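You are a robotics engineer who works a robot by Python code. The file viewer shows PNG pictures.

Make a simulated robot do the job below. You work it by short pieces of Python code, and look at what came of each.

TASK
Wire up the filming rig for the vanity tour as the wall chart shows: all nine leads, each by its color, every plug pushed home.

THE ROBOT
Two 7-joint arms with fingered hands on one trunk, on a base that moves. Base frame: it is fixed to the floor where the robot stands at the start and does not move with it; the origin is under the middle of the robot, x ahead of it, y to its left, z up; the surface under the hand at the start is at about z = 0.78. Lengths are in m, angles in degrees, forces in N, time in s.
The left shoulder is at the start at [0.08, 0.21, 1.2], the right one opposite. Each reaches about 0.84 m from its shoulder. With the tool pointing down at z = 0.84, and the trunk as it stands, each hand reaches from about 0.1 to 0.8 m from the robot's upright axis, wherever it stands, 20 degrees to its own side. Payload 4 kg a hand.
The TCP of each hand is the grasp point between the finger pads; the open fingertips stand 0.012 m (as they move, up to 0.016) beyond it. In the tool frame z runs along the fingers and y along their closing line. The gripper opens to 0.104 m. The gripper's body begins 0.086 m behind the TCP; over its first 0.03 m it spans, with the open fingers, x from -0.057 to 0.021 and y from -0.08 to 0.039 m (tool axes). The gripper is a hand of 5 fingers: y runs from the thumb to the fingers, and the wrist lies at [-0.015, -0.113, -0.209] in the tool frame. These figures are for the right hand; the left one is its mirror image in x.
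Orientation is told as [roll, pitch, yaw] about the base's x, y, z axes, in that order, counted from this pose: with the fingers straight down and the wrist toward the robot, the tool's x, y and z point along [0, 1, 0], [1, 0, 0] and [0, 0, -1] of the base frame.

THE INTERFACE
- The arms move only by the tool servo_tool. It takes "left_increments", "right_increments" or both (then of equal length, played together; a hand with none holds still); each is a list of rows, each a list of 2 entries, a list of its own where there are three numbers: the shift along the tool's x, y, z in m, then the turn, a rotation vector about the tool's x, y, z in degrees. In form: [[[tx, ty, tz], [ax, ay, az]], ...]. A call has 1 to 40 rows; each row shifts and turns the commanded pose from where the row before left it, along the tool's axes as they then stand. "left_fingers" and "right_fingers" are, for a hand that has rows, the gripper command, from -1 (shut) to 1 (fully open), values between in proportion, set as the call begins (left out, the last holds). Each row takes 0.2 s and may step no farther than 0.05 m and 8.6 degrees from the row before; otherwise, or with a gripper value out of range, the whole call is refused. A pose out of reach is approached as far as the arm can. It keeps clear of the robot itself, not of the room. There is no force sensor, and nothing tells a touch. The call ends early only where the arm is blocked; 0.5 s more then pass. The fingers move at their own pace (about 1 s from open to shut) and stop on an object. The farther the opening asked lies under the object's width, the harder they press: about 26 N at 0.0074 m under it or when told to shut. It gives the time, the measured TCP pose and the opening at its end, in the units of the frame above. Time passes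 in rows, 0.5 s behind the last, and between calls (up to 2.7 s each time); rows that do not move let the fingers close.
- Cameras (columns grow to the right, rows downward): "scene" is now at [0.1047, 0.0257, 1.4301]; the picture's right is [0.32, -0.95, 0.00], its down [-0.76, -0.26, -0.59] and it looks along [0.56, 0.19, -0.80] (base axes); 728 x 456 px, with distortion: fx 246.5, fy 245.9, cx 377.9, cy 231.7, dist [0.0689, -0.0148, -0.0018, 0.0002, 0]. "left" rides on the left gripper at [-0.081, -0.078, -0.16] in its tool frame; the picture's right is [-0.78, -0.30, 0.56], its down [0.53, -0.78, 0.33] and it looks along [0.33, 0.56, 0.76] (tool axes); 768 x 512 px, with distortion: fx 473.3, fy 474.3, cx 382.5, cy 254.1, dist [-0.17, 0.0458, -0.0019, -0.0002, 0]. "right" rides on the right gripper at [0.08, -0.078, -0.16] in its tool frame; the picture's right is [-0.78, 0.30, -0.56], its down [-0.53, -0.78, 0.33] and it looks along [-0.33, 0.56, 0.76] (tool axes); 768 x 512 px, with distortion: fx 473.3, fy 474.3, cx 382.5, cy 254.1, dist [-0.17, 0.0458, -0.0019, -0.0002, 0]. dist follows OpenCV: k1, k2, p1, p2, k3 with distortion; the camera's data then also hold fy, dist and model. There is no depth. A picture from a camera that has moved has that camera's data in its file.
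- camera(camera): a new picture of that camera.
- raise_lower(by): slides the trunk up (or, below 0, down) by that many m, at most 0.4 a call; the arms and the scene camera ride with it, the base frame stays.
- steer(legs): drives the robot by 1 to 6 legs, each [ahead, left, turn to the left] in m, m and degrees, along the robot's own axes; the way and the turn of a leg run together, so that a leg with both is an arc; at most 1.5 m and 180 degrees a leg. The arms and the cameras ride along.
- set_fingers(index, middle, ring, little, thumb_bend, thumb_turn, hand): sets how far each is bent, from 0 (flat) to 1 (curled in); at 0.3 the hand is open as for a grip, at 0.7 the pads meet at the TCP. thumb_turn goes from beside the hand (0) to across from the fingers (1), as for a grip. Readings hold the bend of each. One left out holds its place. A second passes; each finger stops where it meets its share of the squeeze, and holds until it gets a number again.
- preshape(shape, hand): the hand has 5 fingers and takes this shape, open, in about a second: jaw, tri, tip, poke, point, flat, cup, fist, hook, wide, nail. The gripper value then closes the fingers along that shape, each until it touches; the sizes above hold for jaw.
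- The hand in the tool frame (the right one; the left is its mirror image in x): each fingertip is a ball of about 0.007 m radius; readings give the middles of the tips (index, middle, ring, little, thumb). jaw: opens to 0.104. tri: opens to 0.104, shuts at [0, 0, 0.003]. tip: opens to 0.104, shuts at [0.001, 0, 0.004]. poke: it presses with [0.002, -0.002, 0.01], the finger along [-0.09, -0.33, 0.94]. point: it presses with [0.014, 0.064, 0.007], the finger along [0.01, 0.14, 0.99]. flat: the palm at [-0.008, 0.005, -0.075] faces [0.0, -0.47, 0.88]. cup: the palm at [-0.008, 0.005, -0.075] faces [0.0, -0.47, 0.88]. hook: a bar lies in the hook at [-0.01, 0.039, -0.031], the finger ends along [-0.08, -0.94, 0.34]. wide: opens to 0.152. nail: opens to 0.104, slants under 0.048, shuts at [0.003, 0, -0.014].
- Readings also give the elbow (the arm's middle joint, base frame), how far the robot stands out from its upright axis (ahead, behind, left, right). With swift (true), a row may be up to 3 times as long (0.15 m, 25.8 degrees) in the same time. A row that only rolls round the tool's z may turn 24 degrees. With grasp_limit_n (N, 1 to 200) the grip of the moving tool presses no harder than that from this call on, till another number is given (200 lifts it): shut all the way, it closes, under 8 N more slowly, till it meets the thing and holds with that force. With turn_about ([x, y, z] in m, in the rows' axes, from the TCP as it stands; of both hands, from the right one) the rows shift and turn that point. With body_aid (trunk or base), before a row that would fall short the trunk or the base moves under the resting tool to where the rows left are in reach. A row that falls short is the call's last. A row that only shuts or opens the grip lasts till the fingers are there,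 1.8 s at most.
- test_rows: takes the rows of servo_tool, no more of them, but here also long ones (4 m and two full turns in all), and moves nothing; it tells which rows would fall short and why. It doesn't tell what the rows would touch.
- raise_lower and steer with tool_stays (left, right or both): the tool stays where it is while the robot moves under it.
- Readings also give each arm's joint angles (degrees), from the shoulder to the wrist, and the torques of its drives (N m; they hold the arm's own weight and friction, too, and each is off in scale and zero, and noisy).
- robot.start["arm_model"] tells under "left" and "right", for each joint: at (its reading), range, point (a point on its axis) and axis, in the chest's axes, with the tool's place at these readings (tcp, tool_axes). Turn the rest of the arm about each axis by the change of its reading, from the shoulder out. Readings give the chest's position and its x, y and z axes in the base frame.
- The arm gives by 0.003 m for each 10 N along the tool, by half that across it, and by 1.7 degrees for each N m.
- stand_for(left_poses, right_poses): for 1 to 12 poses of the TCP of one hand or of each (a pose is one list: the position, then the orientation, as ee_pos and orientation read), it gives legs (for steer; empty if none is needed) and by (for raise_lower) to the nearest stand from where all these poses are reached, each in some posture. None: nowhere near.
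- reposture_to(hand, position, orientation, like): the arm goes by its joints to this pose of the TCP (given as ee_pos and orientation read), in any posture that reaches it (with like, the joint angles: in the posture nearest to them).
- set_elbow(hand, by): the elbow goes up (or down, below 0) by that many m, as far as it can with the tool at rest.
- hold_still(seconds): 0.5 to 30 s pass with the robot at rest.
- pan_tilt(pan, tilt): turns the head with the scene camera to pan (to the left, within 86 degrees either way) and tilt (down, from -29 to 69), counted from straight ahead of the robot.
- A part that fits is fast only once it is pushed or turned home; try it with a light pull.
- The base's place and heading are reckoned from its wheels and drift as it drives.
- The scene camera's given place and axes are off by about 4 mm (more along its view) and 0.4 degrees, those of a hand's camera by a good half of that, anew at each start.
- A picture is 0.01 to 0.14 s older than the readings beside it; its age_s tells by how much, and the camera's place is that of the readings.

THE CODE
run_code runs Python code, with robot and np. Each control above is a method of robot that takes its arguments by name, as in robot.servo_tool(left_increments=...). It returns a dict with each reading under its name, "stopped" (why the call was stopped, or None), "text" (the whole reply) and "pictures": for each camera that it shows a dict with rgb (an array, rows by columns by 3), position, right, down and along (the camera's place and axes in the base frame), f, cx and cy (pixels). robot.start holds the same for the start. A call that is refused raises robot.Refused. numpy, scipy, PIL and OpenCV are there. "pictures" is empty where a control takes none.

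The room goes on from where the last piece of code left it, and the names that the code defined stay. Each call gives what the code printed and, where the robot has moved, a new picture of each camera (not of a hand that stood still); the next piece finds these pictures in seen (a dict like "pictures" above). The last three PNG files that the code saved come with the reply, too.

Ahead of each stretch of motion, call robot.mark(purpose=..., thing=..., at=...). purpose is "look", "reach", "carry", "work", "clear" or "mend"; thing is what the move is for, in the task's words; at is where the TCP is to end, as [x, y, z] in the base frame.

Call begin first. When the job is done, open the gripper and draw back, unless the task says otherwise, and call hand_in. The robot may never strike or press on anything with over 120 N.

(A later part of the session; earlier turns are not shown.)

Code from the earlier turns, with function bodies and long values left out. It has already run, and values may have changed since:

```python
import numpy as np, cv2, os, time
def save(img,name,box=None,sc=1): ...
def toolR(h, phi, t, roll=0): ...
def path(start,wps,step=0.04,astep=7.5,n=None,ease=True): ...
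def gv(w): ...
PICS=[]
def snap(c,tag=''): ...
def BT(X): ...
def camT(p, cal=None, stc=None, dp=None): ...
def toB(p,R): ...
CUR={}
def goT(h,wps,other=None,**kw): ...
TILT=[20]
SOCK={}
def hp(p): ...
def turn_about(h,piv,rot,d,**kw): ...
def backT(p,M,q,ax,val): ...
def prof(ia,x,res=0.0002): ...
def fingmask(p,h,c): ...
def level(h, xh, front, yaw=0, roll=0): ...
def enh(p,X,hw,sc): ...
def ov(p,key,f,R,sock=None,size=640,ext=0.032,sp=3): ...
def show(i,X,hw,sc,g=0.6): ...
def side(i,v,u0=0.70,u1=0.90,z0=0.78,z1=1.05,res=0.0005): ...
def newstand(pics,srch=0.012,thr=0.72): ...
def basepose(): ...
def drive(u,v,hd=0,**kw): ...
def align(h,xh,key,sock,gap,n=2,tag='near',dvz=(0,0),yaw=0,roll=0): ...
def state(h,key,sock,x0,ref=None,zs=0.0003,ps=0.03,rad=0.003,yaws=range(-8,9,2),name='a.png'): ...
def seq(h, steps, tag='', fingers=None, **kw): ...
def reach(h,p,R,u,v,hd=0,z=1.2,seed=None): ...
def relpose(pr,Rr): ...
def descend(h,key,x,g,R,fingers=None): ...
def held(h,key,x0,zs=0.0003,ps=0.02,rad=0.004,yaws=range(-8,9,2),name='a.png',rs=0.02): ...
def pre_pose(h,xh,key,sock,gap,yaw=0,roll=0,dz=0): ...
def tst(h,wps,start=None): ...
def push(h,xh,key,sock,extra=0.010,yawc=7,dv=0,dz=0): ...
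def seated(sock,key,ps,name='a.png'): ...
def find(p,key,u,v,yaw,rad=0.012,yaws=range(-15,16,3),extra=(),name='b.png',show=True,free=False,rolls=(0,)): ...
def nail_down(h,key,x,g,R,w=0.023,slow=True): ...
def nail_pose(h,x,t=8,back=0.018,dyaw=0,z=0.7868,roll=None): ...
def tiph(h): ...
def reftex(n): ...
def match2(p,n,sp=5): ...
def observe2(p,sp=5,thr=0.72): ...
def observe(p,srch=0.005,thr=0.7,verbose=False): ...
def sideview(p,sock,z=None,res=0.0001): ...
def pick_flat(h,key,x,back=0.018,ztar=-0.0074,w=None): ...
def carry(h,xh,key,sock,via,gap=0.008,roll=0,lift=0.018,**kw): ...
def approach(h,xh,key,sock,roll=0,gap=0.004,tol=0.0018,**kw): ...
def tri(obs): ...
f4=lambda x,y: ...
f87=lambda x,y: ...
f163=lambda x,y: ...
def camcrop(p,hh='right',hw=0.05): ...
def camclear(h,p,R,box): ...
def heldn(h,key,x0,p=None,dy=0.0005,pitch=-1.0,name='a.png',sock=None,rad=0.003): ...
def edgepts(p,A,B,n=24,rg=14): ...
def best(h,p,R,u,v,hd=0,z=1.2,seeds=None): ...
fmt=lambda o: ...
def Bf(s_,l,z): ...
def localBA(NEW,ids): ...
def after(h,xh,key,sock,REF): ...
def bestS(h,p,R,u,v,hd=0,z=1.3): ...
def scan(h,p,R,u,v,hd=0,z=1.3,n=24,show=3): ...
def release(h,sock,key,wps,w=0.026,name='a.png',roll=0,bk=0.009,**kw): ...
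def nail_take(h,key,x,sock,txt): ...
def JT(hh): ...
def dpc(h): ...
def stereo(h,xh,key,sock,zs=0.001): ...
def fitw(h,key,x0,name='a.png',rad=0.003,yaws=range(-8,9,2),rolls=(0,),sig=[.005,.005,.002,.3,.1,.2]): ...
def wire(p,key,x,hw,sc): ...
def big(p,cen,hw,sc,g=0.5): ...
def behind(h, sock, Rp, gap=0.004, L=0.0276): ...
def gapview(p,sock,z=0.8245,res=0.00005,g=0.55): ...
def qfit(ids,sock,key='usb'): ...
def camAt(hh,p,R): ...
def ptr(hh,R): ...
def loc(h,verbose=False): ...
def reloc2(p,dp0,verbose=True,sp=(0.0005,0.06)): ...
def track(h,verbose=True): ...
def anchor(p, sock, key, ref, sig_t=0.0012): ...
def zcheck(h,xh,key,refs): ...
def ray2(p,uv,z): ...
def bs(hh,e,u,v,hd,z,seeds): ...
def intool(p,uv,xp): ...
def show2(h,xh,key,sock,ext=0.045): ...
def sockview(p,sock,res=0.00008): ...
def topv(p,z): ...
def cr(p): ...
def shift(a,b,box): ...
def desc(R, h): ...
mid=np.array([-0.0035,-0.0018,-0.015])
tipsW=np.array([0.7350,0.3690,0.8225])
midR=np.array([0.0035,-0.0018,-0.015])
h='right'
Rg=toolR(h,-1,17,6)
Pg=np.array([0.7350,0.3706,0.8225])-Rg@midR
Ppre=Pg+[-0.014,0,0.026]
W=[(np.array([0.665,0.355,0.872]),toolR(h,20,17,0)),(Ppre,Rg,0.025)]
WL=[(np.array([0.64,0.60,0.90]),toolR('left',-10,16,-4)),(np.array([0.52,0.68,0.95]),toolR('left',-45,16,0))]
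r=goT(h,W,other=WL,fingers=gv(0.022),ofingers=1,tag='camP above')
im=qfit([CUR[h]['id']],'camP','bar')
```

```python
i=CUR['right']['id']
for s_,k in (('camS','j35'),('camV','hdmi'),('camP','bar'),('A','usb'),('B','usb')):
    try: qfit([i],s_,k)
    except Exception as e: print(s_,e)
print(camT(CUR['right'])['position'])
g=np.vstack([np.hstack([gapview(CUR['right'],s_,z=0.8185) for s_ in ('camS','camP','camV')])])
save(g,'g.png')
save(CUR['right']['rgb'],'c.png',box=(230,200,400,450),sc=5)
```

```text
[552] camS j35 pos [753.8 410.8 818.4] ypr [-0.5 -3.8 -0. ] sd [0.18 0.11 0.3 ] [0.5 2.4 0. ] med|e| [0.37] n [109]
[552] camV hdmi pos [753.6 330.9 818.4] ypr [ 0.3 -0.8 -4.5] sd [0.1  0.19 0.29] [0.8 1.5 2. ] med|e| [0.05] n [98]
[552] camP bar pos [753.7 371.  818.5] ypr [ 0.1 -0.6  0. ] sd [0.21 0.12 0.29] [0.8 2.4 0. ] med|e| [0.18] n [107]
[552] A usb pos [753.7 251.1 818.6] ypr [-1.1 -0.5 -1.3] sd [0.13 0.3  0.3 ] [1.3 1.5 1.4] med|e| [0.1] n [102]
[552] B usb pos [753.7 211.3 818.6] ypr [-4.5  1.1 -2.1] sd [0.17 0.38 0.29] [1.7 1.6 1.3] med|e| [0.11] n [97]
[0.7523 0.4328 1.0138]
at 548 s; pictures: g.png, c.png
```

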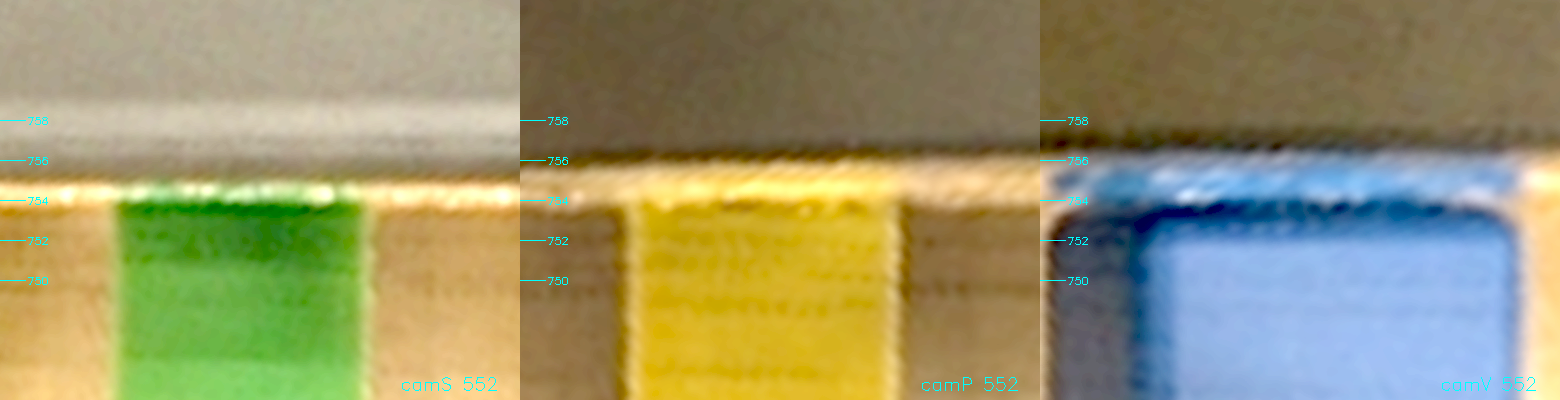

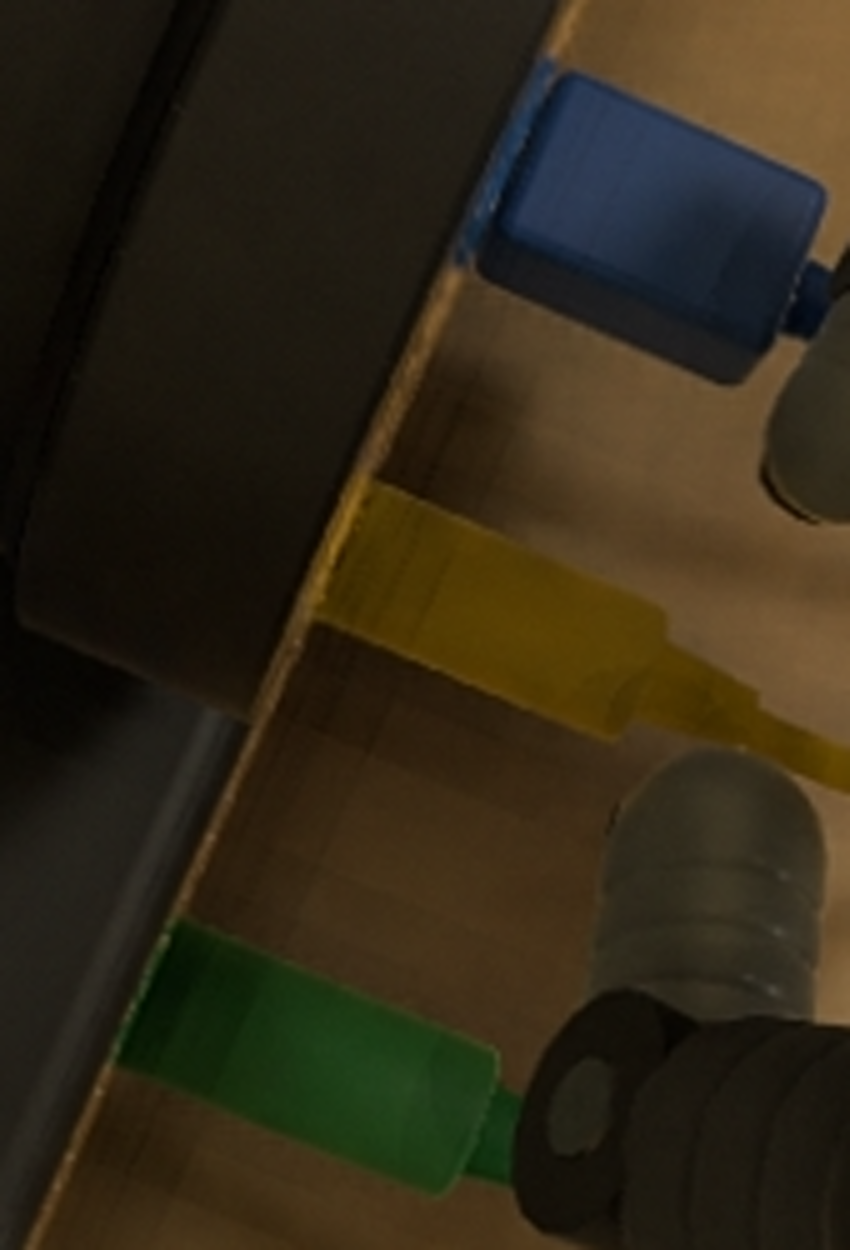

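```python
ims=[]
for s_,k in (('B','usb'),('C','usb'),('D','usb')):
    try: ims.append(qfit([i],s_,k))
    except Exception as e: print(s_,e)
save(np.hstack(ims),'f.png')
g=np.hstack([gapview(CUR['right'],s_,z=0.8225) for s_ in ('A','B','C','D')])
save(g,'g.png')
save(CUR['right']['rgb'],'c.png',box=(360,0,520,170),sc=7)
```

```text
[552] B usb pos [753.7 211.3 818.6] ypr [-4.5  1.1 -2.1] sd [0.17 0.38 0.29] [1.7 1.6 1.3] med|e| [0.11] n [97]
[552] C usb pos [753.4 171.6 818.6] ypr [ 0.8 -1.3 -4.3] sd [0.15 0.44 0.29] [1.7 1.4 1.5] med|e| [0.11] n [77]
[552] D usb pos [753.5 131.3 818.6] ypr [-3.   0.1  0.2] sd [0.2  0.63 0.29] [1.8 1.5 1.9] med|e| [0.1] n [58]
at 548 s; pictures: f.png, c.png
```

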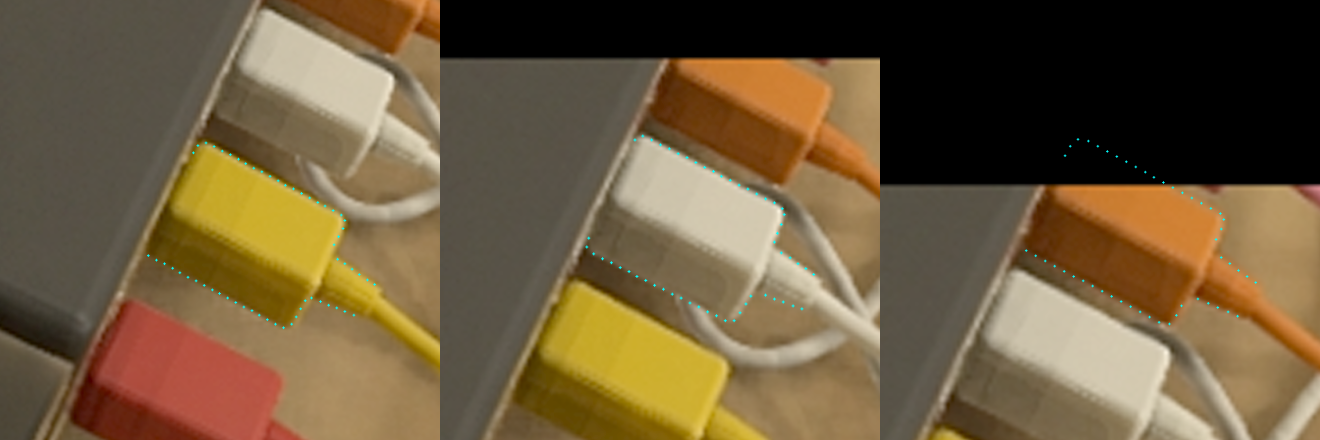

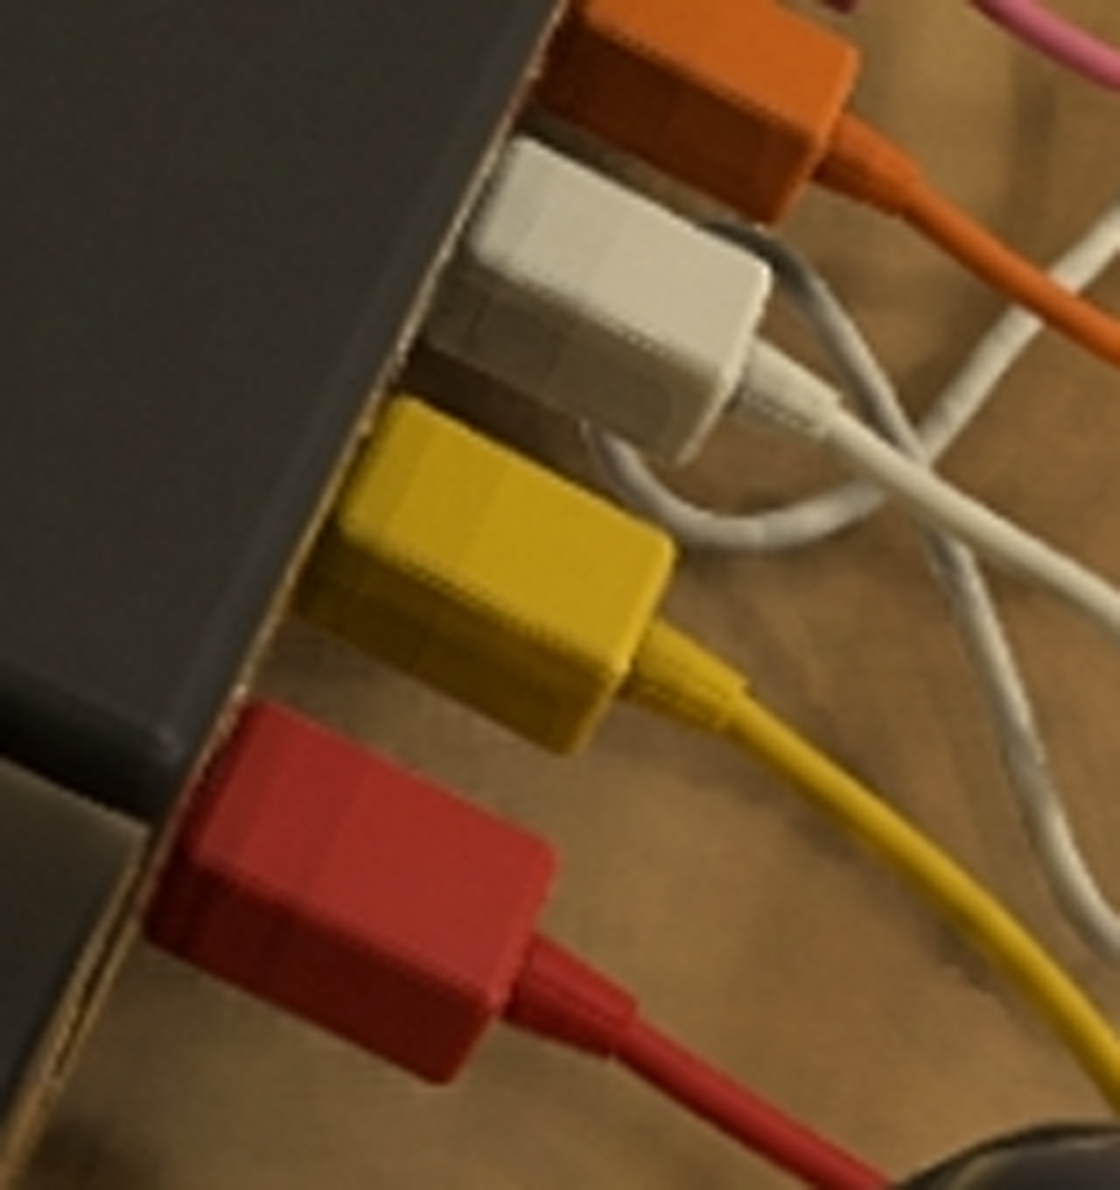

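```python
h='right'
W=[(np.array([0.685,0.355,0.875]),toolR(h,4,17,4),0.03),(np.array([0.52,0.18,0.95]),toolR(h,45,16,0))]
print(tst(h,W))
robot.mark(purpose='clear',thing='the wired filming rig',at=toB(*W[-1][:2])[0].tolist())
r=goT(h,W,fingers=1,tag='clear')
s=snap('scene','final')
save(s['rgb'],'sc.png',box=(300,170,680,370),sc=4)
print(r['left_width'],r['right_width'],r['stopped'])
```

```text
(10, True, 'every row is in reach')
[right 554] rows 10 err mm [ 0.3  1.6 -1.3] deg 0.49 at [0.5203 0.1816 0.9487] w 0.1041 q [0, -20, 0, 130, -16, -74, 50] elb [0.11 0.21 1.02] t 552.5
0.0971 0.1041 None
at 553 s; pictures: scene, right, sc.png
```

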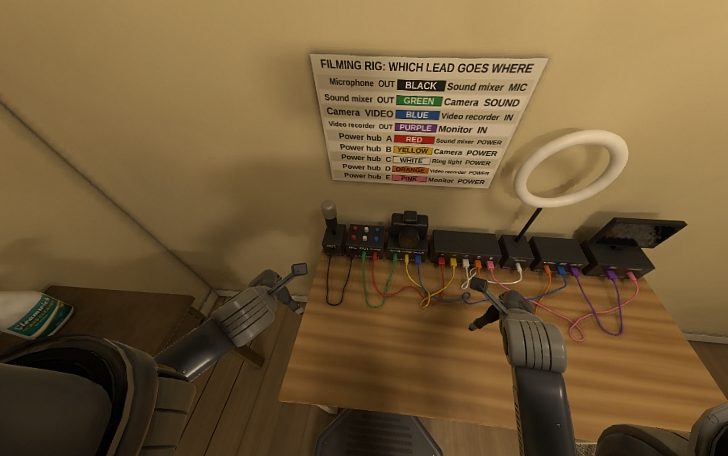

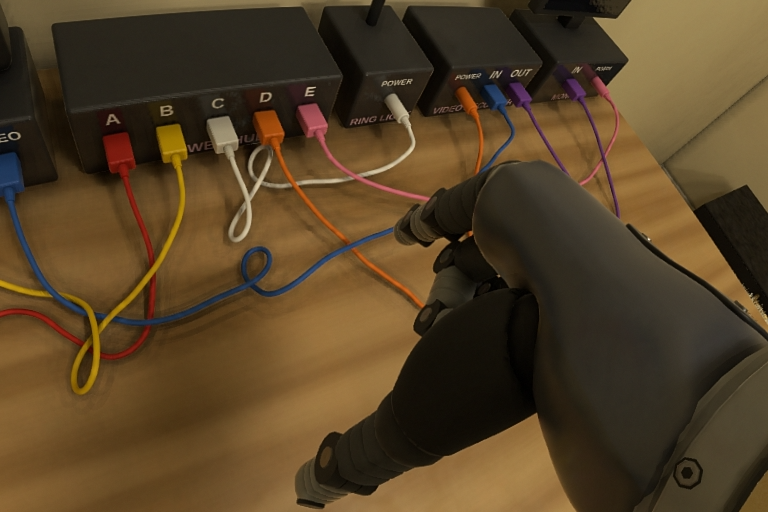

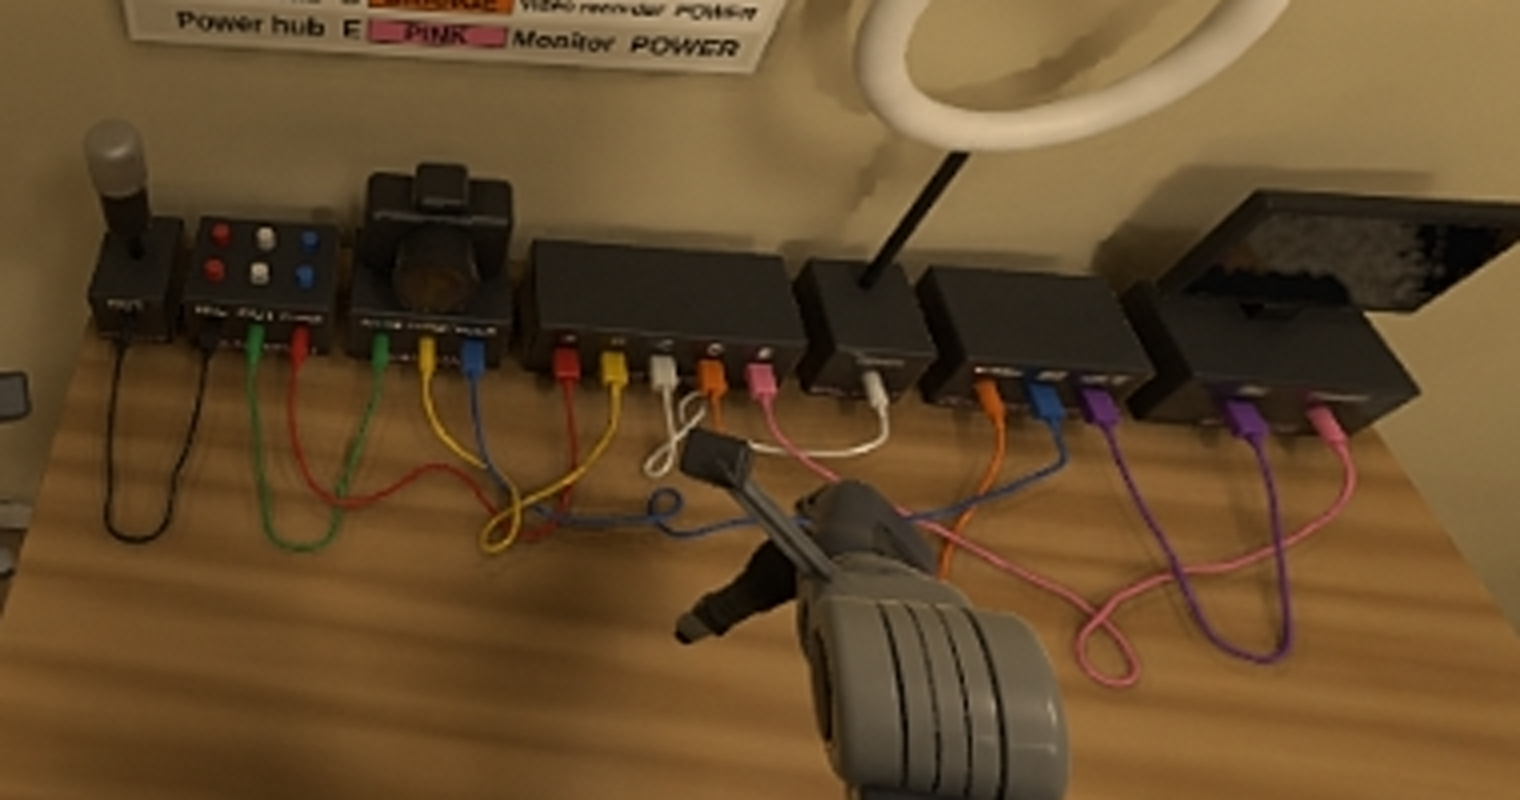

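Request:
hand_in()

```text
Handed in.
```

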